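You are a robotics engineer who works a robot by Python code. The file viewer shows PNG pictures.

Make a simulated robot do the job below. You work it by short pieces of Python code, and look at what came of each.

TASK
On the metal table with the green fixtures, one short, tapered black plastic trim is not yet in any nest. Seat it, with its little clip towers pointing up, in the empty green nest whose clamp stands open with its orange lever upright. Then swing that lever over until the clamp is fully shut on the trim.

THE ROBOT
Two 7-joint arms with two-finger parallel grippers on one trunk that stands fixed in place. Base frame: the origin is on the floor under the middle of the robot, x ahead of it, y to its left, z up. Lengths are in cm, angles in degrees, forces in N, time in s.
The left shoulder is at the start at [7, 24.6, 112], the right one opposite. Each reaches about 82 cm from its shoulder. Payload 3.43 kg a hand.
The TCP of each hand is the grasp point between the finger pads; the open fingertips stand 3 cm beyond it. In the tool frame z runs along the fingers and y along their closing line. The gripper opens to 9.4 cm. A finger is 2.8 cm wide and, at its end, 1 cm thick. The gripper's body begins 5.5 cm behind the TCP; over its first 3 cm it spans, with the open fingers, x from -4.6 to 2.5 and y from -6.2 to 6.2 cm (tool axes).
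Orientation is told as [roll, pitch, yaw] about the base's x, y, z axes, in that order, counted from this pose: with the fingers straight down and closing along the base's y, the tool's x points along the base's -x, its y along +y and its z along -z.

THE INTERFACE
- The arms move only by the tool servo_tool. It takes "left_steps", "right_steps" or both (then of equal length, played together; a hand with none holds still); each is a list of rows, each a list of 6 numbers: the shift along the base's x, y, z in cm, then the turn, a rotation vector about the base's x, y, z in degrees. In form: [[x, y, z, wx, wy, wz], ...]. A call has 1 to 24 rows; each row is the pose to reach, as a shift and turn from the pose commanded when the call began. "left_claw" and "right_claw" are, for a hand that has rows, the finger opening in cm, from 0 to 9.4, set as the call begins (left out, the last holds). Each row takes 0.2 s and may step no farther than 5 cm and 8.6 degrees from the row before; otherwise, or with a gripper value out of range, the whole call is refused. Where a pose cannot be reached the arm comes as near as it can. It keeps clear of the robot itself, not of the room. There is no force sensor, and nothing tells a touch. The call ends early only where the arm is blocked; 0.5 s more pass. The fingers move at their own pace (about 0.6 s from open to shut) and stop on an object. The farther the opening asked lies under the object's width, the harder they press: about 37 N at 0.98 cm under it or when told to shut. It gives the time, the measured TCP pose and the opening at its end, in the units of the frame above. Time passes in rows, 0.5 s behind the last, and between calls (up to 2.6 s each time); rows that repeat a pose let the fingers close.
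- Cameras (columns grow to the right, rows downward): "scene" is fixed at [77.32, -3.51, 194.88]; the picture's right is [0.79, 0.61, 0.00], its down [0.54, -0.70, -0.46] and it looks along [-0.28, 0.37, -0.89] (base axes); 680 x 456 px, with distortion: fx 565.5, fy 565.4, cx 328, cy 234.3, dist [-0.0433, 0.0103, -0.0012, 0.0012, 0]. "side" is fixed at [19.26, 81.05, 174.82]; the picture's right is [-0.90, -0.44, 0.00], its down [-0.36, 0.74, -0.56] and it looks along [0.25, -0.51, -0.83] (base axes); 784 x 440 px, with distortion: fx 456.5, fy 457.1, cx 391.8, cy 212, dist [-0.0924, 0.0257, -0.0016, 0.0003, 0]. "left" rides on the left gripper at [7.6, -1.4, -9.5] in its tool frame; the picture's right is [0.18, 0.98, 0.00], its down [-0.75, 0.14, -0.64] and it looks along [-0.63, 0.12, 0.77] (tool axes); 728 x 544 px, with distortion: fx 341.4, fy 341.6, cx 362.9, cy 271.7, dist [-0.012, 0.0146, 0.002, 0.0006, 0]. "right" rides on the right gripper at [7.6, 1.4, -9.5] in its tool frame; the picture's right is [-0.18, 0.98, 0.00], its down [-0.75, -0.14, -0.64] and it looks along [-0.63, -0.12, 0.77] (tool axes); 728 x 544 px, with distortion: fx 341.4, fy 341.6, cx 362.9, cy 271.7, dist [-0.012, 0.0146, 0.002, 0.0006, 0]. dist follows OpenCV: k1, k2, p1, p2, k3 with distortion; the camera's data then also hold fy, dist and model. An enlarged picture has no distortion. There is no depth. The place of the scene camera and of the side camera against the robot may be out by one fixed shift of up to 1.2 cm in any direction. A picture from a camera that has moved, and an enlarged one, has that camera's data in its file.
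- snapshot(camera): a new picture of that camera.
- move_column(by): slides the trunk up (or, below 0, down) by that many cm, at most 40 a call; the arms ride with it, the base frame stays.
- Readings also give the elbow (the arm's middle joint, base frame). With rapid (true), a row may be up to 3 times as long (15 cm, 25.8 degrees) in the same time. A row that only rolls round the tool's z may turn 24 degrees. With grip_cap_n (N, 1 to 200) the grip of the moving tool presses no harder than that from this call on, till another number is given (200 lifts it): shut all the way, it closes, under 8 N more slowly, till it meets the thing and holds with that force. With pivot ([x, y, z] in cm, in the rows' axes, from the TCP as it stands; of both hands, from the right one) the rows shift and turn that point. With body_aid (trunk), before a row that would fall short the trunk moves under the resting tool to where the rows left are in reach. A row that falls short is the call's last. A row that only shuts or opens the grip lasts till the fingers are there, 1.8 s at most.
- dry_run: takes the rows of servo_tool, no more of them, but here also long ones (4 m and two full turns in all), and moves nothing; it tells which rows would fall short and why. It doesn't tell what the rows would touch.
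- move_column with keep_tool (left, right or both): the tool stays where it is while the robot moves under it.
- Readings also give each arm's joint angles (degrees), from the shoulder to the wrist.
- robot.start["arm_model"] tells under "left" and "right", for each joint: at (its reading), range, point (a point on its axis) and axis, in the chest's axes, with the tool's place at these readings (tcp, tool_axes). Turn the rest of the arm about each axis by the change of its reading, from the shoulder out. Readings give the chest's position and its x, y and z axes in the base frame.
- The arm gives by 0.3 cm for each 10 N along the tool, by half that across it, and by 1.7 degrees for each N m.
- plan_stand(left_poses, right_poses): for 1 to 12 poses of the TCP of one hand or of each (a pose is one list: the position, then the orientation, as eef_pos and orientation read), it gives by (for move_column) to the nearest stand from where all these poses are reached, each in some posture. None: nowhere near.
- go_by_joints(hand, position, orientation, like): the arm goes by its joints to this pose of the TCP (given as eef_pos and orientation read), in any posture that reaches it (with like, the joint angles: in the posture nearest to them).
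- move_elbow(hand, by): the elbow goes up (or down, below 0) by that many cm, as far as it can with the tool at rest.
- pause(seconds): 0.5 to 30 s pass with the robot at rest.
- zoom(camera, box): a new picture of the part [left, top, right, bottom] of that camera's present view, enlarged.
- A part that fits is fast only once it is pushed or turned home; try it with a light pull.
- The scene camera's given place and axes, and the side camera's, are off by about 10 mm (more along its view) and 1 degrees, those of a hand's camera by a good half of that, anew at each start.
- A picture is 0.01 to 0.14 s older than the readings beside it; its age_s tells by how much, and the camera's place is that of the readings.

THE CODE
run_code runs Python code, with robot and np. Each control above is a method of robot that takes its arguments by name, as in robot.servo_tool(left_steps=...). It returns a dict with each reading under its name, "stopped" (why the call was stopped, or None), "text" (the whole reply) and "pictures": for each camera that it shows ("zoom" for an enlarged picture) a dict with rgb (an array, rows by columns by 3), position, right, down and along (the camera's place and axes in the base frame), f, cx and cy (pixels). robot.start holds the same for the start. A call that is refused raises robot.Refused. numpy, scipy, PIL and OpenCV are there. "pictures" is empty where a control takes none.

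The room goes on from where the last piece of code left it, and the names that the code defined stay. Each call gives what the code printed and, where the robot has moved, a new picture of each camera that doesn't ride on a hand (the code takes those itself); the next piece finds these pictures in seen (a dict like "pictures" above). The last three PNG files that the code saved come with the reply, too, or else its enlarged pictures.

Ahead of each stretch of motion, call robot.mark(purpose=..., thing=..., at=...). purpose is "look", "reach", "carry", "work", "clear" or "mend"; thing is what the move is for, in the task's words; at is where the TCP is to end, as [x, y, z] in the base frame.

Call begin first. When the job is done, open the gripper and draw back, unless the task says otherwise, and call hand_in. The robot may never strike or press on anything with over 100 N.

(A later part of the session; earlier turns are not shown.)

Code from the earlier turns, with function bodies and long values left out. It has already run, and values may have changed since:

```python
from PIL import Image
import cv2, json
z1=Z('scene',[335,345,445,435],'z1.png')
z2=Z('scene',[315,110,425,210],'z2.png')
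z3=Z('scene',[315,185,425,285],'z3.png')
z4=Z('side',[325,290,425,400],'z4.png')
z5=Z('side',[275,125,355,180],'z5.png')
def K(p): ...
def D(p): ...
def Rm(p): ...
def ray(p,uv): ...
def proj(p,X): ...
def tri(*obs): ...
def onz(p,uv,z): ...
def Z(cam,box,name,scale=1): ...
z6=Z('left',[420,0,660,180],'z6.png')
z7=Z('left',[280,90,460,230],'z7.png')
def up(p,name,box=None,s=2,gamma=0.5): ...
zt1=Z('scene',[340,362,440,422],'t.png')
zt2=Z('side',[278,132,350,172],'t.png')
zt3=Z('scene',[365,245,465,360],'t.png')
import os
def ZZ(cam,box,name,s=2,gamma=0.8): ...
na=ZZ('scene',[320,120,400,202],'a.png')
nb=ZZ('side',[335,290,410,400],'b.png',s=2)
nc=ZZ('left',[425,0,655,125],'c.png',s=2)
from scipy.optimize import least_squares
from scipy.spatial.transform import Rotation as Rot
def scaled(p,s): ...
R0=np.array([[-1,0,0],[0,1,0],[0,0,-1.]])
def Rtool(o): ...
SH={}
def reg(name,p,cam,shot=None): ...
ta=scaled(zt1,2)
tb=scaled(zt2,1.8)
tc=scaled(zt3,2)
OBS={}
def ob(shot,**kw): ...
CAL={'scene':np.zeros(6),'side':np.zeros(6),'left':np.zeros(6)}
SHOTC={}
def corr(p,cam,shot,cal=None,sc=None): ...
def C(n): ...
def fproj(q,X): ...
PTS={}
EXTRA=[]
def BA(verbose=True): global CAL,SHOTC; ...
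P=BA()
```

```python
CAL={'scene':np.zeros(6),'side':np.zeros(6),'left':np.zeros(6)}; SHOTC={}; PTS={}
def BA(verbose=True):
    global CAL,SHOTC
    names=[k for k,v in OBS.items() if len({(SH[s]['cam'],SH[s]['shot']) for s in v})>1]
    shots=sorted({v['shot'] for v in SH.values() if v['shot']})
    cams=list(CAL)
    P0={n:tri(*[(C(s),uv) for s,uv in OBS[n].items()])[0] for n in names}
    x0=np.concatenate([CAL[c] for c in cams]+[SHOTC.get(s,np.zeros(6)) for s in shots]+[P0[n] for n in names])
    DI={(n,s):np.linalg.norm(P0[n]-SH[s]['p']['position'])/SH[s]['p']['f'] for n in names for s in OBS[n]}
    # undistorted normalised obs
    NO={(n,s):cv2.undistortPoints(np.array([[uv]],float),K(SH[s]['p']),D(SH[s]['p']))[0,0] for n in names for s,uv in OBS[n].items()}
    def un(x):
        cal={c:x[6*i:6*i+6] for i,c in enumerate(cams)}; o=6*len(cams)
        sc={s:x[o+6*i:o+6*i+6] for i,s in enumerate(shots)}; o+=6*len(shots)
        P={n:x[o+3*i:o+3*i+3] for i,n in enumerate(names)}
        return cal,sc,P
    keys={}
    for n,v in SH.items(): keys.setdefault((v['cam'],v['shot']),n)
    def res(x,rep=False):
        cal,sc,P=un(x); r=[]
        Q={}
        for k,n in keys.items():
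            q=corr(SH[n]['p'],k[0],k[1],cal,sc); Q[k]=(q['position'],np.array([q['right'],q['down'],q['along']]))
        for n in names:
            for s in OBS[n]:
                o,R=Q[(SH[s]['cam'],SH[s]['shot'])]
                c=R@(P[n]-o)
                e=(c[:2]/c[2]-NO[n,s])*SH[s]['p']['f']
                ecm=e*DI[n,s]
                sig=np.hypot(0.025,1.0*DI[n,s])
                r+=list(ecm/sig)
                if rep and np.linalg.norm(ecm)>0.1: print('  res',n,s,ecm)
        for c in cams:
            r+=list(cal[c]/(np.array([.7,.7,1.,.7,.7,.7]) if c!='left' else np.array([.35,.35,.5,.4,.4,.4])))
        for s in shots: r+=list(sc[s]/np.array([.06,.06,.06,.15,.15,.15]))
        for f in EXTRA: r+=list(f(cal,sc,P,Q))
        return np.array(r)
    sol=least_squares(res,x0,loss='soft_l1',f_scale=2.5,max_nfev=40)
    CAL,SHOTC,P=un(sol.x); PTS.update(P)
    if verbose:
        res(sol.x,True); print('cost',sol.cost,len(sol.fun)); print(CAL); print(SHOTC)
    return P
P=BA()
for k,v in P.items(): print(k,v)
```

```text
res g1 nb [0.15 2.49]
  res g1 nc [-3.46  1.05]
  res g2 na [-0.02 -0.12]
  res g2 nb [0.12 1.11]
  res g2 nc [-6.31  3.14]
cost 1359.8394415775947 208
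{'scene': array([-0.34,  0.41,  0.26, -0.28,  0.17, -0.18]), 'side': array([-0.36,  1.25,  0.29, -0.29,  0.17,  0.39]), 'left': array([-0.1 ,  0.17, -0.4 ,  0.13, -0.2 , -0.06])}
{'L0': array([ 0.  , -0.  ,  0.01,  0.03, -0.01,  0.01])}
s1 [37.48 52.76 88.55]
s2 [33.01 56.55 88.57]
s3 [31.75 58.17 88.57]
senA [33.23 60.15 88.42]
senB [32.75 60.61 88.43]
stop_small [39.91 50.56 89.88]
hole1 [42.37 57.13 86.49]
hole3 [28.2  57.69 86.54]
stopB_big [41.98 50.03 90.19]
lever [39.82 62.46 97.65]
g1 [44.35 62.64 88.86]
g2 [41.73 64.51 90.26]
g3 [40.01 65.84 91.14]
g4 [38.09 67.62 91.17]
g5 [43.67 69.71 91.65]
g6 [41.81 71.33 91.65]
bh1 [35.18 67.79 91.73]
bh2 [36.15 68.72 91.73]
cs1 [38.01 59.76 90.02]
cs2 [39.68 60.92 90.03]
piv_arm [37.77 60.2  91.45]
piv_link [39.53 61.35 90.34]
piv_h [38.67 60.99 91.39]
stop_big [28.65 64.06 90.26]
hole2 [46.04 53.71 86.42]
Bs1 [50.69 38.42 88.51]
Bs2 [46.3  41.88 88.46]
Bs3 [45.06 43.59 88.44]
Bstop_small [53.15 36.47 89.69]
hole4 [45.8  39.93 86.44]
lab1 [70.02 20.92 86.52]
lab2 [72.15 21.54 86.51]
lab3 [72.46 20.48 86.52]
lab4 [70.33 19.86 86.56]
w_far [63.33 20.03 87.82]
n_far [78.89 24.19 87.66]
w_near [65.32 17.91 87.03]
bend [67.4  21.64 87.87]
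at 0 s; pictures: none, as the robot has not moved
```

```python
del OBS['g1']['nc']; del OBS['g2']['nc']
P=BA()
for k,v in P.items(): print(k,v)
print([ (g,proj(C('nc'),P[g])[0]) for g in ['g1','g2','g3','g4']])
def T(**kw): 
    return tri(*[(C(s),uv) for s,uv in kw.items()])
print('wide tower postL(wide side) top +y end',T(ta=(299,261),tb=(1087,333)))
print('wide tower postR top',T(ta=(421,288),tb=(957,331)))
print('narrow tower postL top',T(ta=(1058,560),tb=(268,219)))
print('narrow tower postR top',T(ta=(1186,592),tb=(139,216)))
print('nest corners')
for n,o in dict(narrowL=dict(na=(473,783),nb=(819,103),nc=(118,563)),narrowR=dict(na=(614,741),nb=(716,160),nc=(238,702)),
  k1=dict(na=(646,574),nb=(714,322),nc=(494,626)),k2=dict(na=(630,505),nb=(740,401),nc=(600,551)),
  tip=dict(na=(644,281),nb=(757,615),nc=(968,402)),step=dict(na=(430,556),nb=(891,303),nc=(462,331)),step_in=dict(na=(478,553),nb=(854,309),nc=(471,399)),
  cornerL=dict(na=(431,317),nb=(936,540),nc=(873,120)),
  lipW=dict(na=(607,101),nb=(815,768),nc=(1283,215)),lipN=dict(nb=(778,611),nc=(1013,369)),
  blkL=dict(na=(447,309),nb=(921,555),nc=(895,142)),blkW=dict(na=(447,193),nb=(946,680),nc=(1108,20)),lipfootW=dict(na=(570,144),nc=(1218,174))).items():
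    print(n,*T(**o))
```

```text
cost 16.854975486067268 204
{'scene': array([-0.22,  0.11,  0.1 , -0.09,  0.23, -0.43]), 'side': array([ 0.05,  0.96,  0.13, -0.06,  0.36,  0.  ]), 'left': array([-0.11,  0.18, -0.12, -0.08, -0.23, -0.09])}
{'L0': array([ 0.  , -0.  ,  0.  ,  0.03,  0.02,  0.01])}
s1 [37.51 52.79 88.29]
s2 [33.04 56.6  88.29]
s3 [31.78 58.23 88.28]
senA [33.27 60.21 88.13]
senB [32.79 60.68 88.14]
stop_small [39.94 50.57 89.65]
hole1 [42.42 57.16 86.2 ]
hole3 [28.21 57.77 86.23]
stopB_big [42.02 50.06 89.92]
lever [39.89 62.47 97.44]
g1 [45.21 61.15 90.88]
g2 [42.25 63.85 90.89]
g3 [40.11 65.88 90.87]
g4 [38.2  67.67 90.88]
g5 [43.81 69.74 91.38]
g6 [41.95 71.37 91.37]
bh1 [35.24 67.86 91.44]
bh2 [36.22 68.79 91.45]
cs1 [38.06 59.83 89.68]
cs2 [39.74 61.   89.69]
piv_arm [37.82 60.28 91.13]
piv_link [39.58 61.43 89.99]
piv_h [38.73 61.07 91.06]
stop_big [28.68 64.15 89.97]
hole2 [46.08 53.73 86.16]
Bs1 [50.7  38.42 88.22]
Bs2 [46.32 41.89 88.18]
Bs3 [45.08 43.61 88.17]
Bstop_small [53.17 36.48 89.39]
hole4 [45.81 39.94 86.16]
lab1 [70.03 20.76 86.31]
lab2 [72.17 21.37 86.31]
lab3 [72.48 20.3  86.31]
lab4 [70.34 19.7  86.34]
w_far [63.3  19.89 87.59]
n_far [78.94 23.99 87.51]
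w_near [65.29 17.76 86.8 ]
bend [67.4  21.49 87.66]
[('g1', array([ 588.15, 1149.7 ])), ('g2', array([ 814.52, 1017.97])), ('g3', array([992.62, 916.39])), ('g4', array([1161.02,  820.49]))]
wide tower postL(wide side) top +y end (array([66.33, 19.41, 89.66]), [0.06, 0.06])
wide tower postR top (array([67.86, 20.12, 89.66]), [0.07, 0.07])
narrow tower postL top (array([76.79, 22.38, 89.73]), [0.03, 0.03])
narrow tower postR top (array([78.36, 23.06, 89.71]), [0.05, 0.05])
nest corners
narrowL [38.18 50.45 88.22] [0.09, 0.04, 0.12]
narrowR [39.81 53.03 88.25] [0.02, 0.01, 0.01]
k1 [37.91 56.75 88.15] [0.03, 0.03, 0.04]
k2 [36.52 58.12 87.8 ] [0.02, 0.08, 0.09]
tip [33.58 62.58 88.27] [0.03, 0.01, 0.04]
step [34.16 54.41 88.21] [0.03, 0.02, 0.04]
step_in [34.94 54.97 88.28] [0.02, 0.04, 0.03]
cornerL [30.6  59.16 88.26] [0.03, 0.03, 0.05]
lipW [30.6  65.23 89.24] [0.02, 0.03, 0.05]
lipN [33.01 62.5  89.24] [0.0, 0.0]
blkL [30.75 59.6  88.22] [0.08, 0.01, 0.09]
blkW [28.93 61.92 88.19] [0.02, 0.01, 0.02]
lipfootW [30.25 64.51 88.3 ] [0.04, 0.04]
at 0 s; pictures: none, as the robot has not moved
```

```python
start=robot.start
CMD={'p':np.array(start['left_eef_pos'],float),'R':Rot.from_euler('xyz',start['left_orientation'],degrees=True)}
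def row(p,R,base=None):
    b=base or CMD
    return [float(v) for v in np.r_[np.array(p)-b['p'],np.degrees((R*b['R'].inv()).as_rotvec())]]
def Y(yaw): return Rot.from_euler('z',yaw,degrees=True)
for y0 in (-66,114,24):
    rows=[row([67,19.6,101],Y(y0)),row([67,19.6,90.6],Y(y0)),row([67,19.6,101],Y(y0)),row([40,48,103],Y(y0-50)),row([29.5,60,98],Y(y0-69)),row([31.5,62,92.7],Y(y0-69)),row([31.5,62,104],Y(y0-69)),row([39,62,102],Y(y0-79)),row([45,66,95],Y(y0-79))]
    r=robot.dry_run(left_steps=rows)
    print(y0,r['text'])
print(T(na=(588,224),nb=(783,366)))
```

```text
-66 every row is in reach
114 every row is in reach
24 every row is in reach
(array([34.55, 58.9 , 94.82]), [0.04, 0.04])
at 0 s; pictures: scene, side
```

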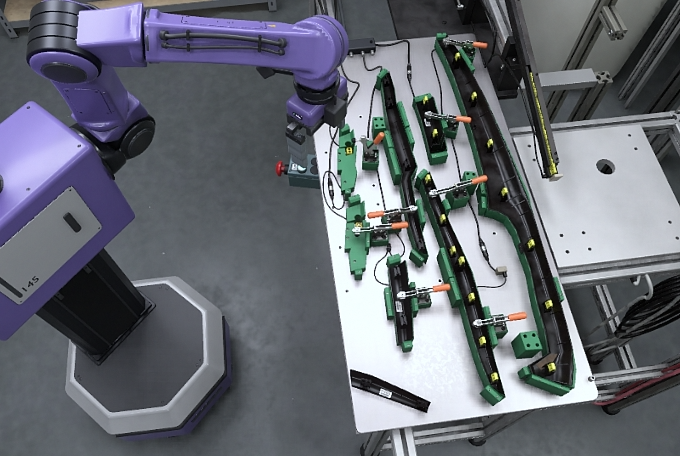

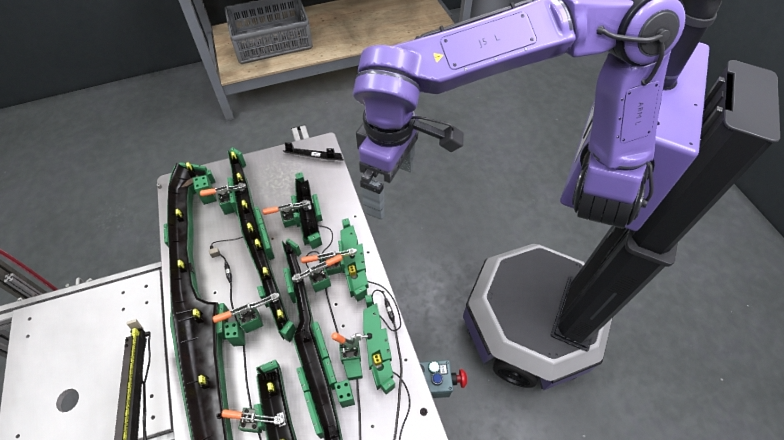

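```python
ca=ZZ('scene',[340,195,425,255],'a.png'); reg('ca',ca,'scene')
cb=ZZ('side',[285,232,375,300],'b.png',s=1.8); reg('cb',cb,'side')
cc=ZZ('left',[320,140,450,255],'c.png',s=2); reg('cc',cc,'left','L0')
```

```text
at 0 s; pictures: a.png, b.png, c.png
```

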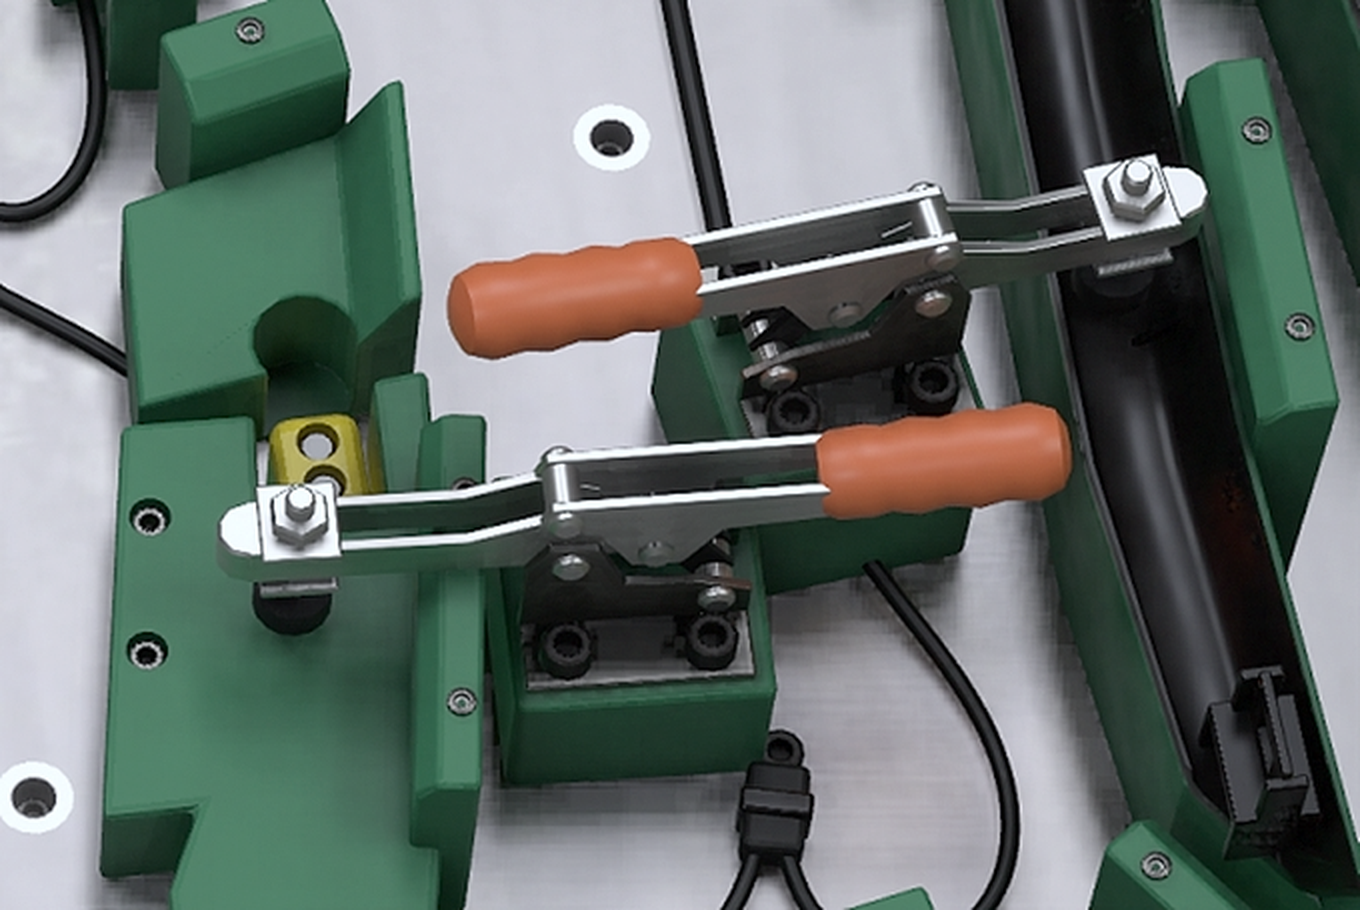

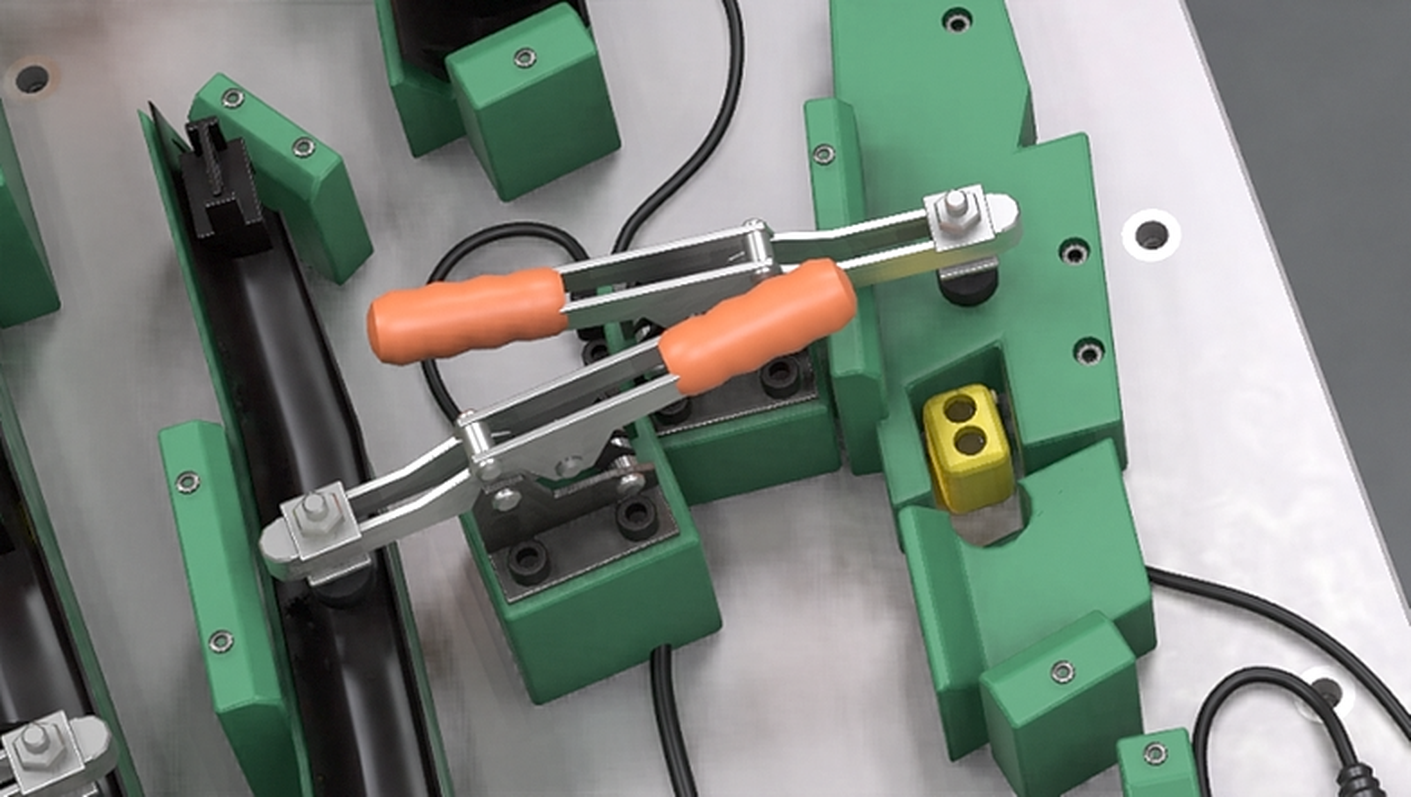

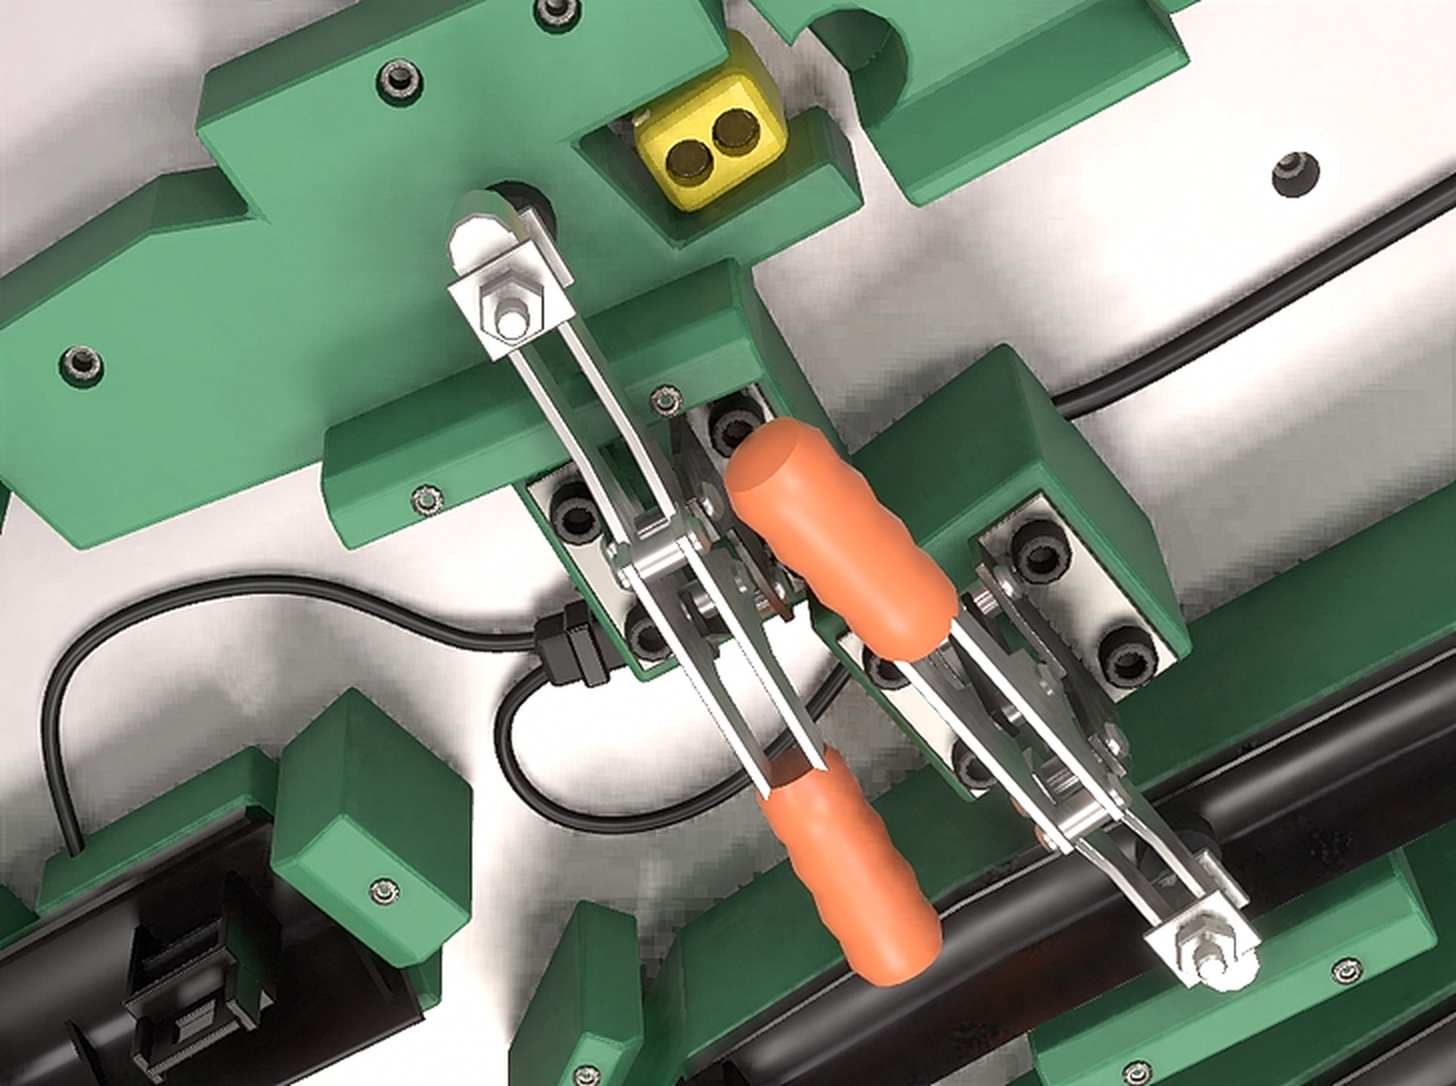

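```python
ob('ca',Bspin=(298,497),Bs2=(146,652),Bs3=(149,518),hole4=(34,797),hole2=(610,137),stopB_big=(250,30),Bg1=(461,702),Bcs1=(565,645),Bcs2=(712,636),Espin=(1137,172),Eg1=(1256,130),Eg2=(1299,326))
ob('cb',Bspin=(955,203),Bs2=(1074,251),Bs3=(1089,352),Bs1=(957,21),hole4=(1151,235),stopB_big=(1062,672),Bg1=(823,154),Espin=(312,507),Eg1=(220,641),Eg2=(187,482),Cstop=(525,58),stop_small=(1155,753))
ob('cc',Bspin=(511,320),Bs2=(400,81),Bs1=(82,366),Bg1=(427,500),Bcs1=(575,517),Bcs2=(648,637),Espin=(1211,965),Eg1=(1347,970),Eg2=(1137,1073),Cstop=(383,891),hole2=(1295,174))
ob('tc',Cstop=(512,93),Bs1=(201,127),Bstop_small=(234,214))
P=BA()
for k in ['Bspin','Bg1','Bcs1','Bcs2','Espin','cs1','cs2','piv_arm','piv_link','piv_h','lever','hole1','hole2','s1']: print(k,P[k])
print('handle end B',T(ca=(1066,452),cb=(372,328),cc=(900,965)))
print('pivB B',T(ca=(565,525),cb=(754,222),cc=(616,560)))
def onplane(q,uv,p0,n):
    o,d=ray(q,uv); return o+d*((p0-o)@n)/(d@n)
uB=P['Bcs2']-P['Bcs1']; uB[2]=0; uB/=np.linalg.norm(uB); nB=np.array([-uB[1],uB[0],0])
uA=P['cs2']-P['cs1']; uA[2]=0; uA/=np.linalg.norm(uA); nA=np.array([-uA[1],uA[0],0])
print('angles',np.degrees(np.arctan2(uB[1],uB[0])),np.degrees(np.arctan2(uA[1],uA[0])))
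def loc(X,o,u,n): return np.array([(X-o)@u,(X-o)@n,X[2]-o[2]])
for k in ['piv_arm','piv_link','piv_h','lever']: print('A',k,loc(P[k],P['cs1'],uA,nA))
print('A pad',loc(T(na=(588,224),nb=(783,366))[0],P['cs1'],uA,nA))
print('A spindle',loc(T(na=(778,212),nb=(616,375),nc=(945,790))[0],P['cs1'],uA,nA))
print('B spin',loc(P['Bspin'],P['Bcs1'],uB,nB),'handle',loc(T(ca=(1066,452),cb=(372,328),cc=(900,965))[0],P['Bcs1'],uB,nB))
for nm,uv,off in [('A',(570,566),0.5),('B',(563,524),0.6),('C',(655,550),0.62),('D',(716,598),0.5),('grip0',(822,478),1.1),('end',(1066,452),1.1)]:
    print(nm,loc(onplane(C('ca'),uv,P['Bcs1']+nB*off,nB),P['Bcs1'],uB,nB))
```

```text
cost 23.107837663526087 280
{'scene': array([-0.26,  0.17,  0.1 , -0.11,  0.22, -0.45]), 'side': array([ 0.13,  1.04,  0.16, -0.08,  0.39, -0.06]), 'left': array([-0.1 ,  0.21, -0.11, -0.13, -0.22, -0.07])}
{'L0': array([ 0.  , -0.  ,  0.01,  0.03,  0.02,  0.01])}
Bspin [47.57 43.52 91.7 ]
Bg1 [50.77 43.01 90.19]
Bcs1 [51.14 45.03 89.21]
Bcs2 [52.68 46.35 89.24]
Espin [54.07 54.06 92.91]
cs1 [38.06 59.84 89.66]
cs2 [39.73 61.01 89.66]
piv_arm [37.81 60.29 91.1 ]
piv_link [39.58 61.45 89.97]
piv_h [38.72 61.08 91.03]
lever [39.89 62.48 97.41]
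hole1 [42.42 57.16 86.17]
hole2 [46.06 53.72 86.15]
s1 [37.51 52.79 88.26]
handle end B (array([55.49, 50.33, 91.88]), [0.03, 0.01, 0.02])
pivB B (array([50.61, 45.41, 91.5 ]), [0.07, 0.07, 0.12])
angles 40.634000010797166 34.99047578068849
A piv_arm [0.06 0.5  1.44]
A piv_link [2.17 0.44 0.31]
A piv_h [1.25 0.63 1.38]
A lever [3.01 1.11 7.75]
A pad [-3.41  1.26  5.12]
A spindle [0.3  1.15 5.86]
B spin [-3.69  1.18  2.49] handle [6.76 1.19 2.67]
A [0.02 0.5  1.39]
B [-0.13  0.6   2.45]
C [1.2  0.62 1.51]
D [2.13 0.5  0.22]
grip0 [3.46 1.1  2.46]
end [6.75 1.1  2.86]
at 0 s; pictures: none, as the robot has not moved
```

```python
from scipy.spatial.transform import Slerp
from scipy.interpolate import PchipInterpolator, CubicSpline
LAST={}
def play(poses,claw=None,dry=False,**kw):
    global CMD
    rows=[row(p,R) for p,R in poses]
    if dry: return robot.dry_run(left_steps=rows)['text']
    a=dict(left_steps=rows,**kw)
    if claw is not None: a['left_claw']=claw
    r=robot.servo_tool(**a)
    LAST['r']=r
    if r['stopped'] is None: CMD={'p':np.array(poses[-1][0],float),'R':poses[-1][1]}
    print(r['text']); print('cmd',CMD['p'],CMD['R'].as_euler('xyz',degrees=True))
    return r
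def ease(n):
    t=np.arange(1,n+1)/n
    return 0.5-0.5*np.cos(np.pi*t)
def line(p,R,n):
    sl=Slerp([0,1],Rot.concatenate([CMD['R'],R]))
    return [(CMD['p']+(np.array(p,float)-CMD['p'])*s,sl(min(s,1))) for s in ease(n)]
def steps(poses):
    pp=[(CMD['p'],CMD['R'])]+list(poses)
    return max(np.linalg.norm(a[0]-b[0]) for a,b in zip(pp,pp[1:])),max(np.degrees((a[1]*b[1].inv()).magnitude()) for a,b in zip(pp,pp[1:]))
tgt=[67.0,19.5,99.5]
ps=line(tgt,Y(-66),14)
print(steps(ps),play(ps,dry=True))
robot.mark(purpose='reach',thing='short tapered black plastic trim',at=[67.0,19.5,90.6])
r=play(ps,claw=4.0)
L1=robot.snapshot(camera='left')['pictures']['left']; reg('L1',L1,'left','L1')
up(L1,'a.png',s=2,gamma=0.8)
```

```text
(np.float64(4.4265148424759415), np.float64(7.343190820558383)) every row is in reach
time: 3.2
left_eef_pos: [66.98, 19.48, 99.56]
left_orientation: [-0.1, -0.2, -65.9]
left_finger_gap: 4.07
left_joint angles: [117.8, -9.6, -11.3, 40.8, 42.8, -93.2, -38.0]
left_elbow: [33.59, 20.57, 122.98]
right_eef_pos: [52.94, -36.26, 119.59]
right_orientation: [0.2, 0.1, 0.1]
right_finger_gap: 9.39
right_joint angles: [152.6, 37.5, 32.3, 71.0, 93.4, 120.9, 150.4]
right_elbow: [20.18, -40.95, 131.96]
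left joints allow a turn about the tool's z of: [140.0, -210.0]
trunk travel left (down, up): [-70.0, 14.0]
chest position: [0.09, -0.14, 111.88]
chest axes: [[1.0, 0.0, -0.0003], [0.0, 1.0, 0.0], [0.0003, 0.0, 1.0]]
cmd [67.  19.5 99.5] [  0.   0. -66.]
at 3 s; pictures: scene, side, a.png
```

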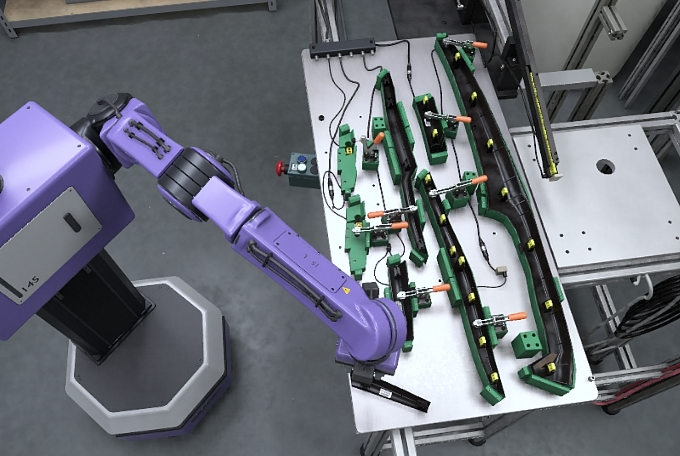

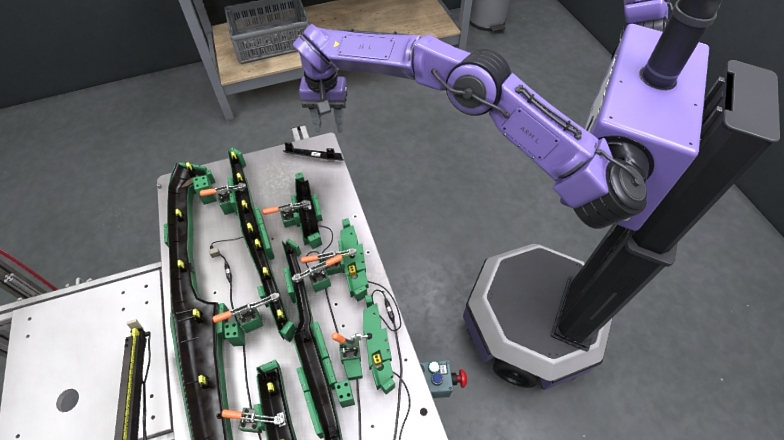

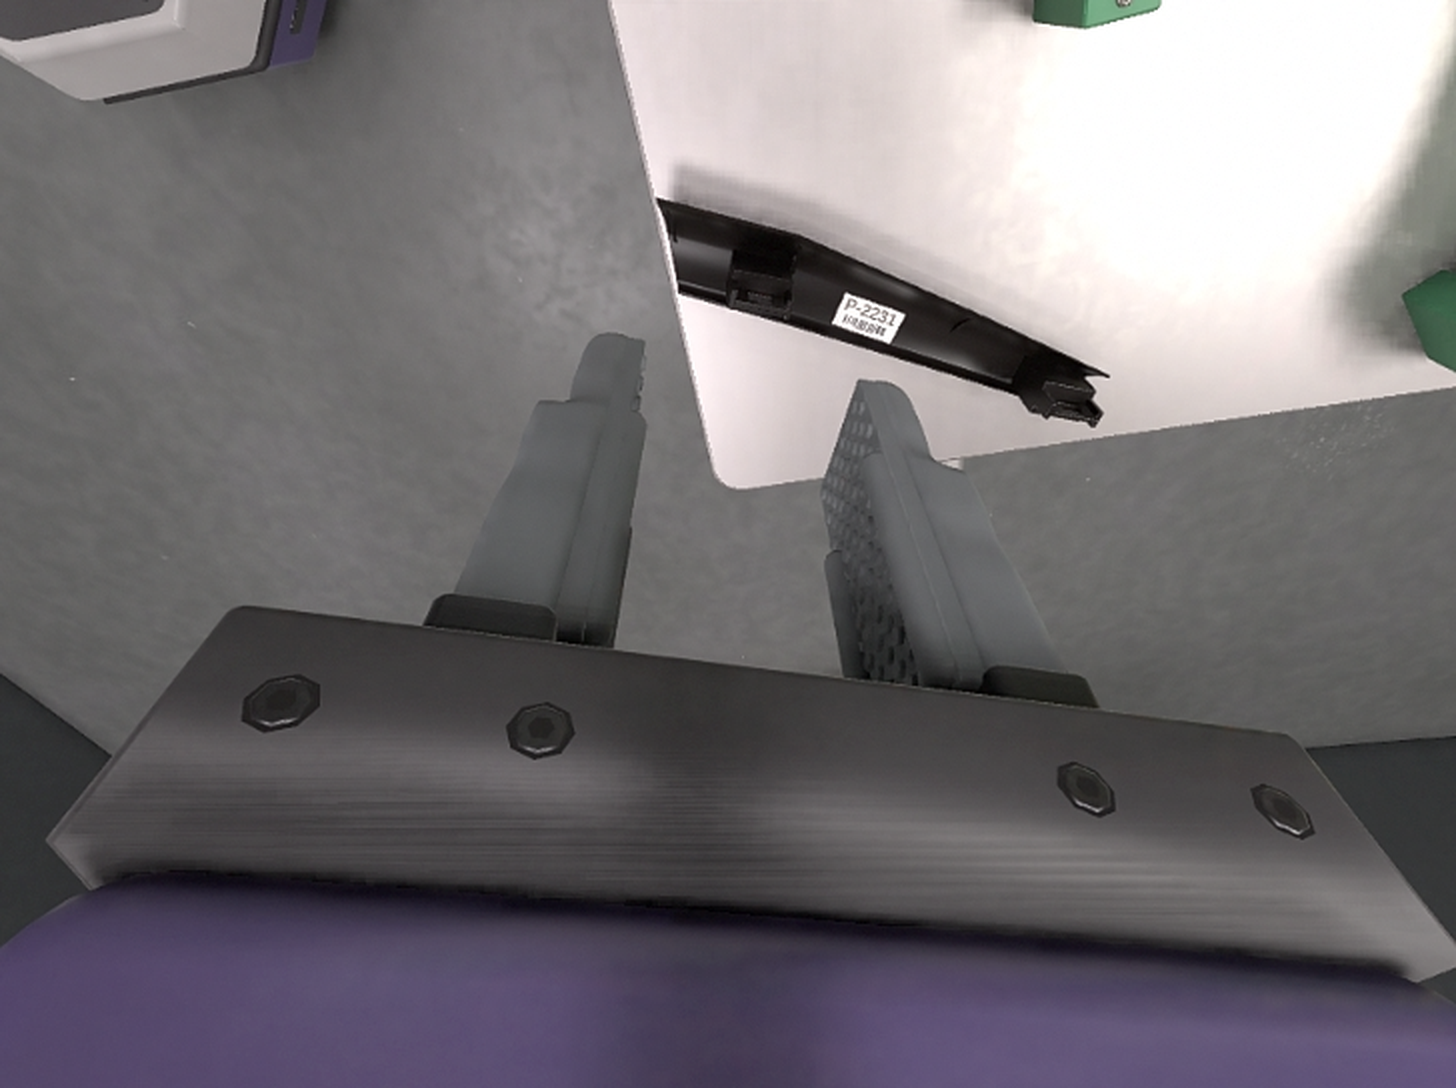

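```python
R1=LAST['r']
l1a=ZZ('left',[315,85,445,185],'a.png',s=2,gamma=0.5); reg('l1a',l1a,'left','L1')
l1b=ZZ('left',[440,130,570,230],'b.png',s=2,gamma=0.5); reg('l1b',l1b,'left','L1')
s1a=ZZ('side',[275,95,365,170],'c.png',s=2,gamma=0.6); reg('s1a',s1a,'side')
```

```text
at 3 s; pictures: a.png, b.png, c.png
```

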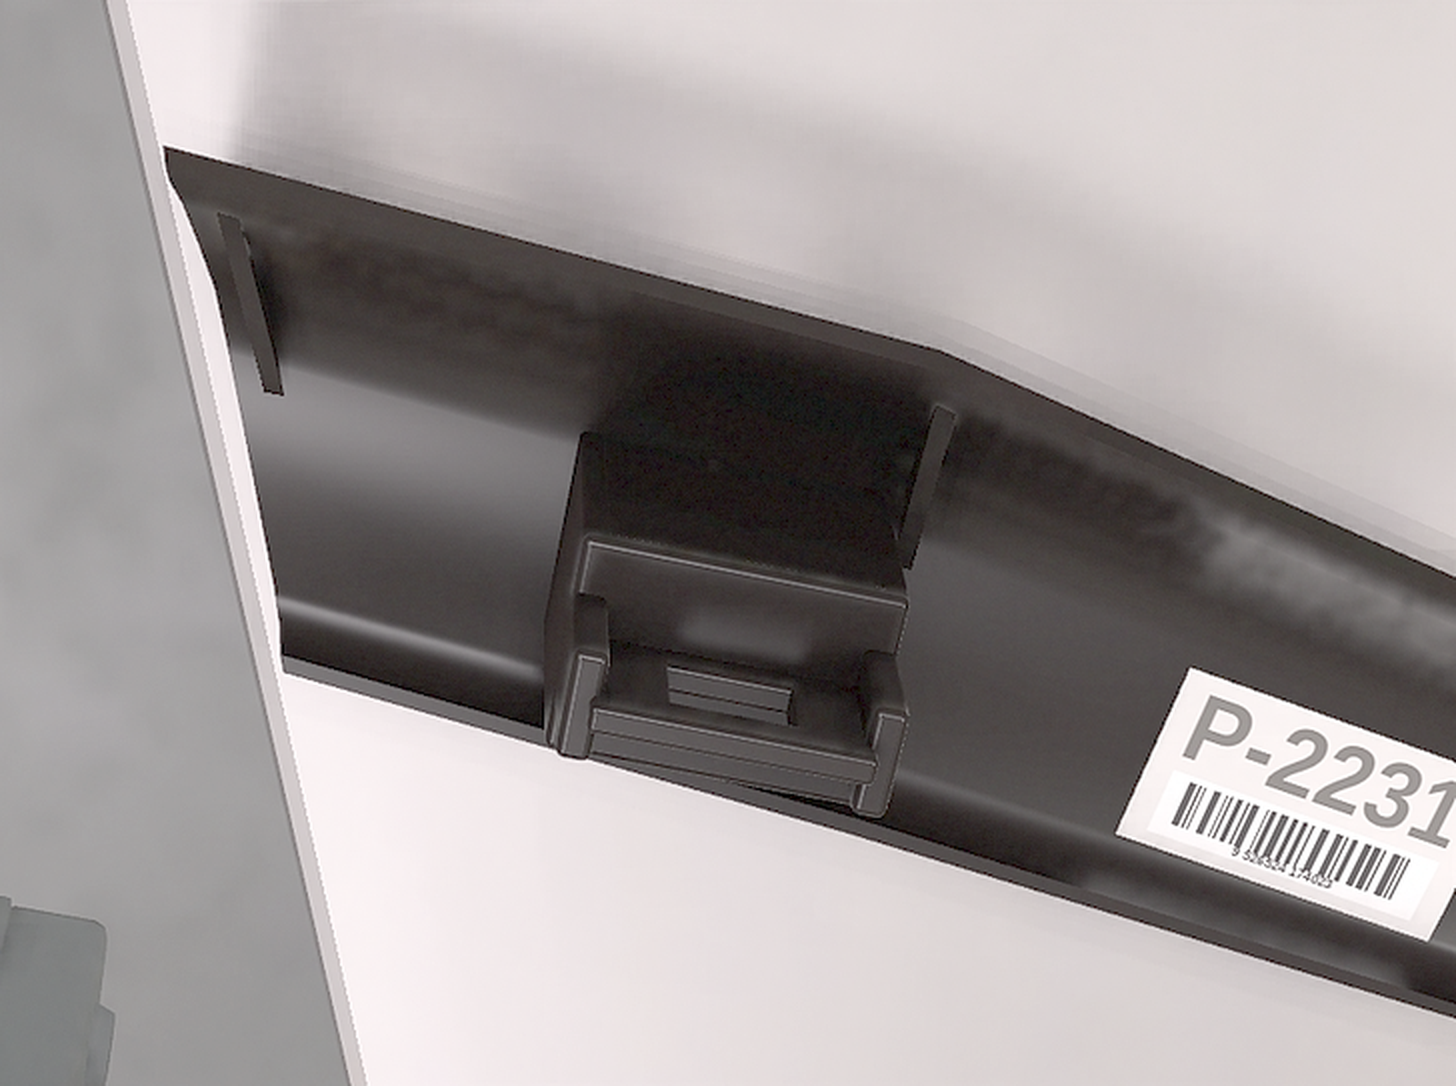

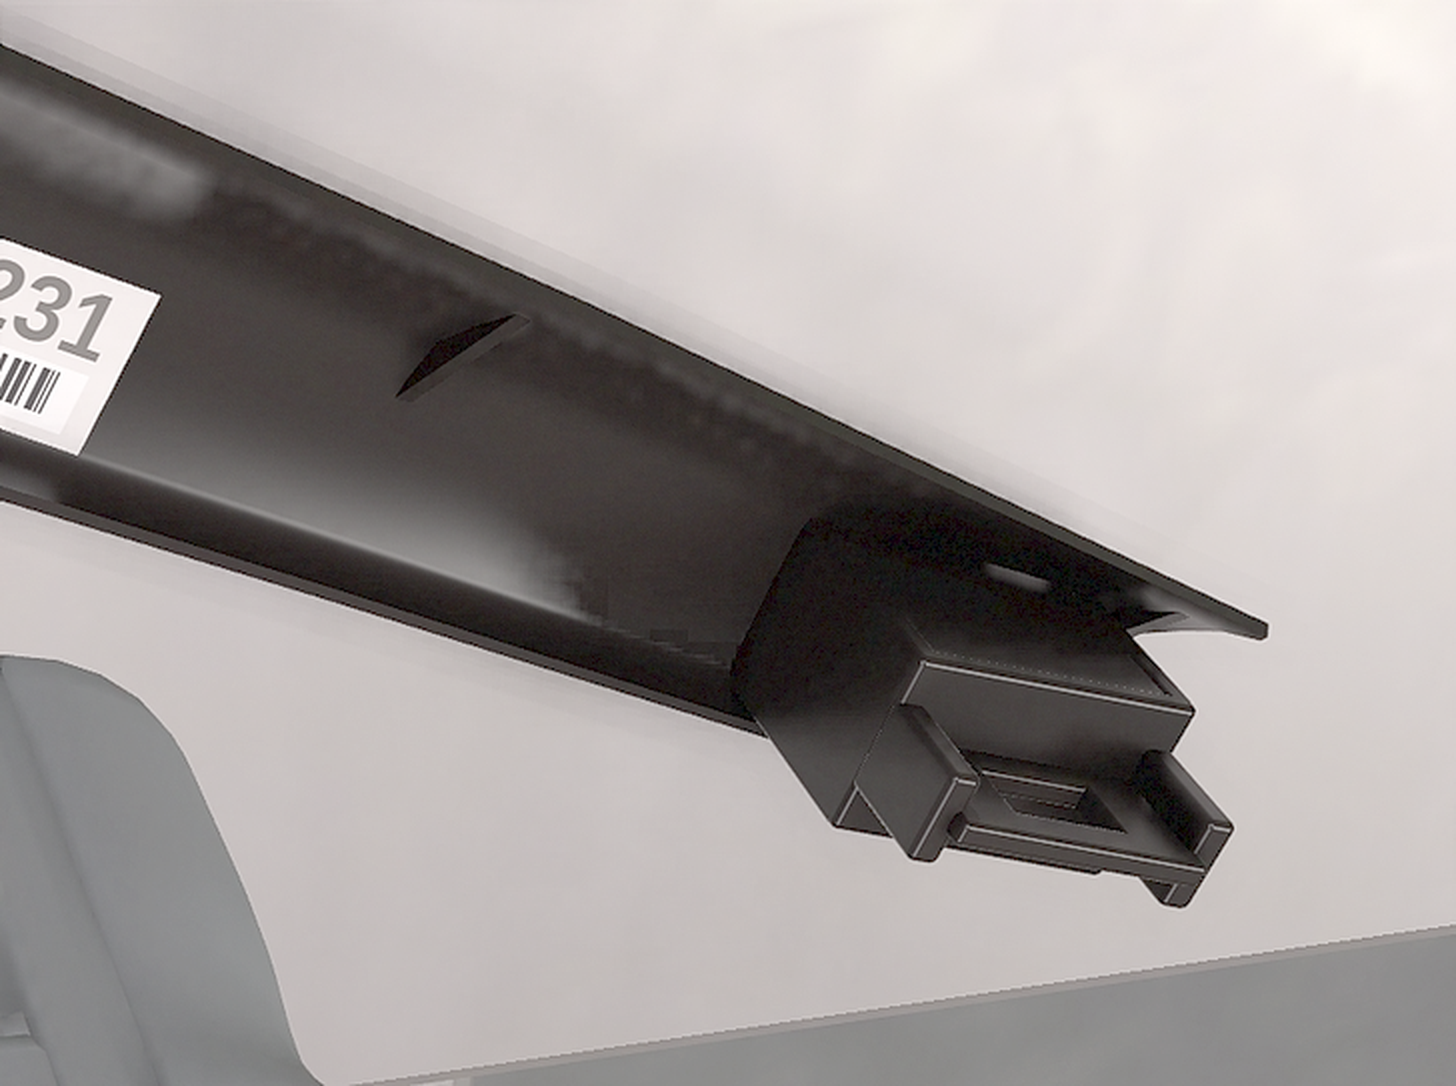

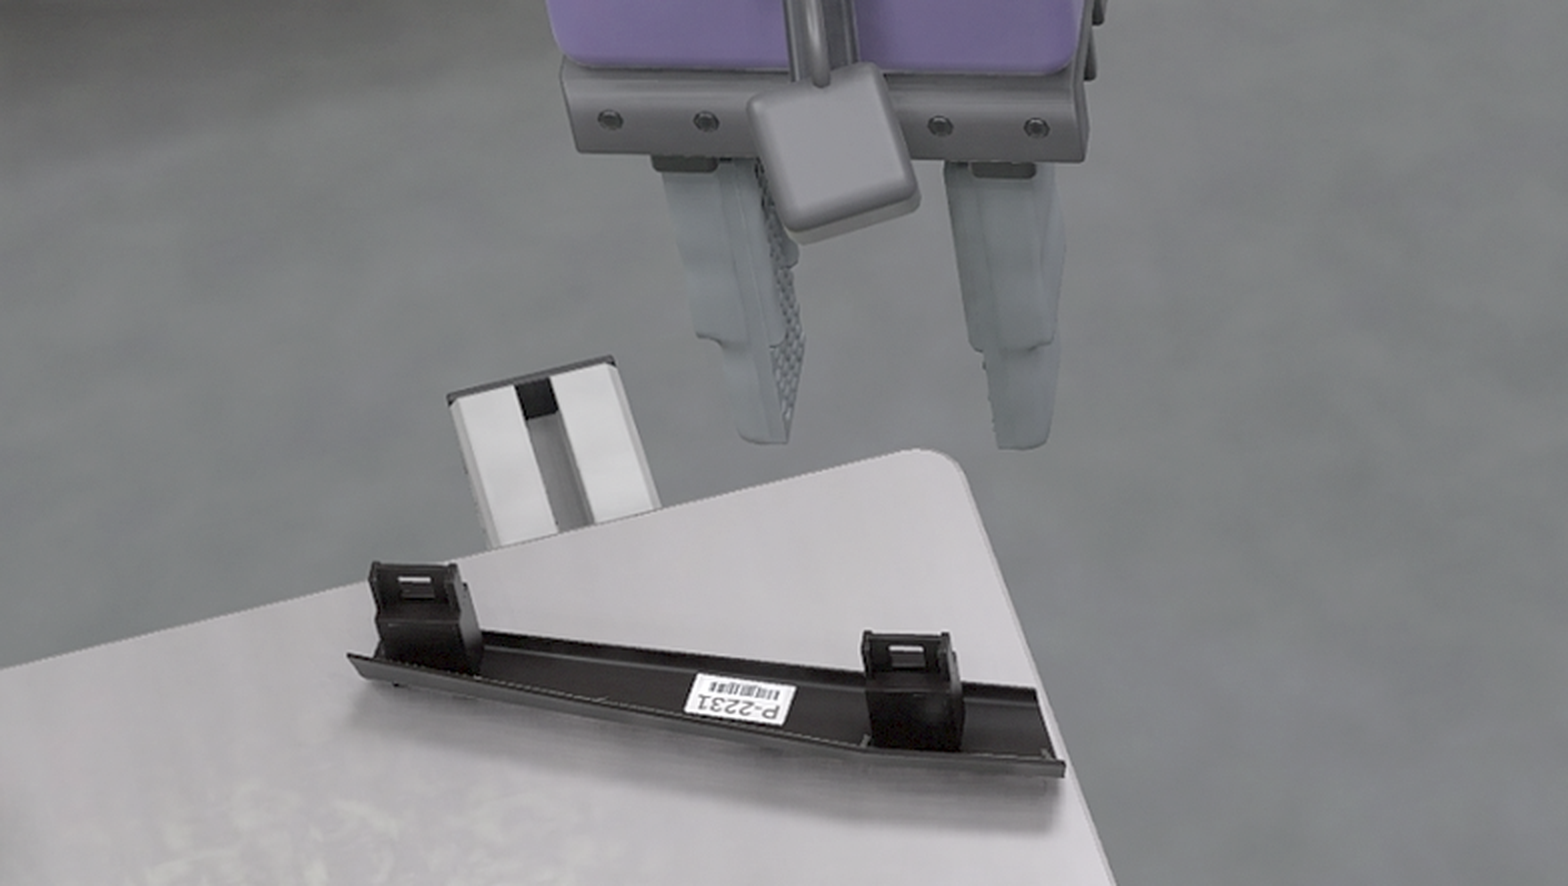

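```python
L1s=scaled(L1,2); reg('L1s',L1s,'left','L1')
ob('l1a',lab1=(1191,668),lab4=(1115,833),lab3=(1430,940),w_far=(165,148),bend=(940,351),w_near=(284,665),tw1=(594,657),tw2=(893,715),tw1b=(573,755),tw2b=(871,814),dw1=(587,542),dw2=(906,603))
ob('l1b',lab2=(161,295),lab3=(78,456),n_far=(1267,628),tn1=(964,780),tn2=(1221,827),tn1b=(925,858),tn2b=(1176,905),dn1=(922,661),dn2=(1192,711))
ob('ta',tw1=(299,261),tw2=(421,288),tn1=(1058,560),tn2=(1186,592))
ob('tb',tw1=(1087,336),tw2=(957,334),tn1=(268,222),tn2=(139,219),dw1=(1098,428),dw2=(955,425),dn1=(277,313),dn2=(141,309))
ob('L1s',gs1=(281,702),gs2=(540,730),gs3=(1086,789),gs4=(1283,811),ft1=(644,338),ft2=(859,379))
ob('s1a',gs1=(1037,127),gs2=(940,126),gs3=(706,121),gs4=(610,119),ft1=(997,447),ft2=(789,441))
POSE={'L1':(np.array(R1['left_eef_pos'],float),Rtool(R1['left_orientation']))}
def totool(X,shot,sc=None):
    sc=SHOTC if sc is None else sc
    p,R=POSE[shot]
    n=[k for k,v in SH.items() if v['shot']==shot][0]; cp=np.array(SH[n]['p']['position'],float)
    s=sc.get(shot,np.zeros(6)); dR=Rot.from_rotvec(np.radians(s[3:])).as_matrix()
    X0=dR.T@(X-cp-s[:3])+cp
    return R.T@(X0-p)
def ex1(cal,sc,P,Q):
    g=[totool(P[k],'L1',sc) for k in ['gs1','gs2','gs3','gs4','ft1','ft2']]
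    r=[(g[0][1]+g[3][1])/.05,(g[1][1]+g[2][1])/.05,(g[0][0]-g[3][0])/.05,(g[0][2]-g[3][2])/.05,(g[4][1]+g[5][1])/.08,(g[4][2]+g[5][2]-6)/.25,(g[4][0]+g[5][0]-2.5)/.4,(g[0][0]+g[3][0]-5.0)/.3]
    return r
EXTRA[:]=[ex1]
P=BA()
for k in ['gs1','gs2','gs3','gs4','ft1','ft2']: print(k,totool(P[k],'L1'))
for k in ['lab1','lab2','lab3','lab4','w_far','bend','n_far','w_near','tw1','tw2','dw1','dw2','tn1','tn2','dn1','dn2','hole1','hole4','s1']: print(k,P[k])
```

```text
res bend tb [0.17 0.04]
  res tw1 l1a [-0.05  0.17]
  res tw1 tb [-0.06  0.16]
  res tw2 l1a [-0.01  0.18]
  res tw2 tb [-0.05  0.13]
  res tn1 l1b [-0.    0.14]
  res tn1 tb [-0.02  0.14]
  res tn2 l1b [0.   0.12]
  res tn2 tb [-0.04  0.17]
  res gs2 s1a [-0.19 -0.04]
  res gs3 L1s [ 0.21 -0.11]
  res gs3 s1a [ 0.11 -0.33]
  res gs4 L1s [ 0.03 -1.02]
  res gs4 s1a [ 0.09 -0.1 ]
  res ft1 s1a [-0.97  0.05]
  res ft2 L1s [0.16 0.05]
  res ft2 s1a [0.85 0.06]
cost 679.5818953953391 376
{'scene': array([-2.55,  1.68,  3.46,  0.58, -1.54, -0.49]), 'side': array([ 0.19,  3.41,  3.79,  0.16,  1.15, -1.46]), 'left': array([-0.16, -3.33,  4.33,  2.12, -0.28, -1.06])}
{'L0': array([ 0.01, -0.03,  0.15, -0.13,  0.25, -0.03]), 'L1': array([-0.  ,  0.03, -0.1 , -0.18, -0.94,  0.06])}
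gs1 [ 2.25 -3.83 -2.01]
gs2 [ 2.71 -1.99 -2.44]
gs3 [ 2.63  1.99 -2.86]
gs4 [ 2.25  3.94 -2.25]
ft1 [ 6.16 -2.    2.53]
ft2 [5.77 0.24 2.8 ]
lab1 [71.53 20.62 81.25]
lab2 [73.69 21.2  81.3 ]
lab3 [74.   20.11 81.34]
lab4 [71.81 19.54 81.29]
w_far [64.66 19.89 82.37]
bend [68.76 21.41 82.52]
n_far [80.54 23.78 82.67]
w_near [66.72 17.67 81.63]
tw1 [67.66 19.41 84.36]
tw2 [69.2  20.08 84.43]
dw1 [67.5  19.68 83.15]
dw2 [69.18 20.42 83.21]
tn1 [78.28 22.23 84.69]
tn2 [79.88 22.9  84.67]
dn1 [78.28 22.5  83.41]
dn2 [79.91 23.23 83.51]
hole1 [44.2  57.76 80.92]
hole4 [47.38 40.34 80.79]
s1 [39.12 53.38 82.88]
at 3 s; pictures: none, as the robot has not moved
```

```python
def scaled(p,s):
    q=dict(p); q['f']=p['f']*s; q['cx']=(p['cx']+0.5)*s-0.5; q['cy']=(p['cy']+0.5)*s-0.5
    if 'fy' in p: q['fy']=p['fy']*s
    return q
reg('L1s',scaled(L1,2),'left','L1')
CAL={'scene':np.zeros(6),'side':np.zeros(6),'left':np.zeros(6)}; SHOTC={}
for k in ['tw1','tw2','tn1','tn2']: del OBS[k]['ta']
del OBS['bend']['tb']
P=BA()
for k in ['gs1','gs2','gs3','gs4','ft1','ft2']: print(k,totool(P[k],'L1'))
for k in ['lab1','lab2','lab3','lab4','w_far','bend','n_far','w_near','tw1','tw2','dw1','dw2','tn1','tn2','dn1','dn2','hole1','hole4','s1']: print(k,P[k])
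```

```text
cost 44.98518111179229 366
{'scene': array([ 0.22,  0.4 ,  0.56,  0.06,  0.22, -0.35]), 'side': array([-0.36,  1.04,  1.03, -0.17,  0.46,  0.04]), 'left': array([-0.37,  0.48,  0.7 , -0.19, -0.27, -0.  ])}
{'L0': array([-0.01,  0.01,  0.01,  0.01, -0.04,  0.06]), 'L1': array([ 0.01, -0.02,  0.  ,  0.07,  0.04, -0.02])}
gs1 [ 2.45 -3.94 -6.4 ]
gs2 [ 2.49 -2.15 -6.42]
gs3 [ 2.46  2.16 -6.4 ]
gs4 [ 2.46  3.94 -6.4 ]
ft1 [ 1.49 -2.11  2.92]
ft2 [1.39 2.09 3.  ]
lab1 [70.64 20.75 86.05]
lab2 [72.77 21.37 86.06]
lab3 [73.08 20.3  86.06]
lab4 [70.94 19.69 86.09]
w_far [63.89 19.91 87.33]
bend [67.93 21.49 87.2 ]
n_far [79.51 24.01 87.27]
w_near [65.93 17.75 86.56]
tw1 [66.77 19.66 89.65]
tw2 [68.26 20.33 89.64]
dw1 [66.76 19.7  87.97]
dw2 [68.42 20.46 87.97]
tn1 [77.19 22.52 89.56]
tn2 [78.74 23.17 89.5 ]
dn1 [77.33 22.71 88.06]
dn2 [78.92 23.46 88.12]
hole1 [43.08 56.98 85.88]
hole4 [46.51 39.84 85.87]
s1 [38.2  52.62 87.97]
at 3 s; pictures: none, as the robot has not moved
```

```python
q=C('l1a')
tp=[onz(q,OBS[k]['l1a'],89.63) for k in ['tw1','tw2','tw1b','tw2b']]
print(np.array(tp)); tc_=np.mean(tp,axis=0); print('centre',tc_)
yaw_g=-65.7
ax=np.array([np.cos(np.radians(yaw_g+90)),np.sin(np.radians(yaw_g+90)),0]); lat=np.array([-ax[1],ax[0],0])
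g=tc_-0.2*lat; g[2]=93.8
print(g)
ps=line(g,Y(yaw_g),5)
r=play(ps)
R2=r; POSE['L2']=(np.array(r['left_eef_pos'],float),Rtool(r['left_orientation']))
L2=robot.snapshot(camera='left')['pictures']['left']; reg('L2s',scaled(L2,2),'left','L2')
l2a=ZZ('left',[290,125,490,275],'a.png',s=2,gamma=0.5); reg('l2a',l2a,'left','L2')
l2b=ZZ('left',[450,170,650,320],'b.png',s=2,gamma=0.5); reg('l2b',l2b,'left','L2')
s2a=ZZ('side',[275,110,365,170],'c.png',s=2,gamma=0.6); reg('s2a',s2a,'side')
```

```text
[[66.81 19.68 89.63]
 [68.28 20.34 89.63]
 [67.02 19.2  89.63]
 [68.51 19.85 89.63]]
centre [67.66 19.77 89.63]
[67.74 19.58 93.8 ]
time: 4.8
left_eef_pos: [67.7, 19.66, 93.87]
left_orientation: [-0.1, 0.0, -65.7]
left_finger_gap: 4.07
left_joint angles: [111.3, -9.4, -11.8, 38.9, 40.6, -87.2, -40.4]
left_elbow: [34.78, 20.51, 119.58]
right_eef_pos: [52.92, -36.28, 119.59]
right_orientation: [0.2, 0.1, 0.1]
right_finger_gap: 9.39
right_joint angles: [152.6, 37.5, 32.3, 71.0, 93.4, 120.9, 150.4]
right_elbow: [20.18, -40.95, 131.96]
left joints allow a turn about the tool's z of: [140.0, -210.0]
trunk travel left (down, up): [-70.0, 14.0]
chest position: [0.07, -0.15, 111.88]
chest axes: [[1.0, 0.0, -0.0001], [0.0, 1.0, 0.0002], [0.0001, -0.0002, 1.0]]
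cmd [67.74 19.58 93.8 ] [  0.    0.  -65.7]
at 5 s; pictures: scene, side, a.png, b.png, c.png
```

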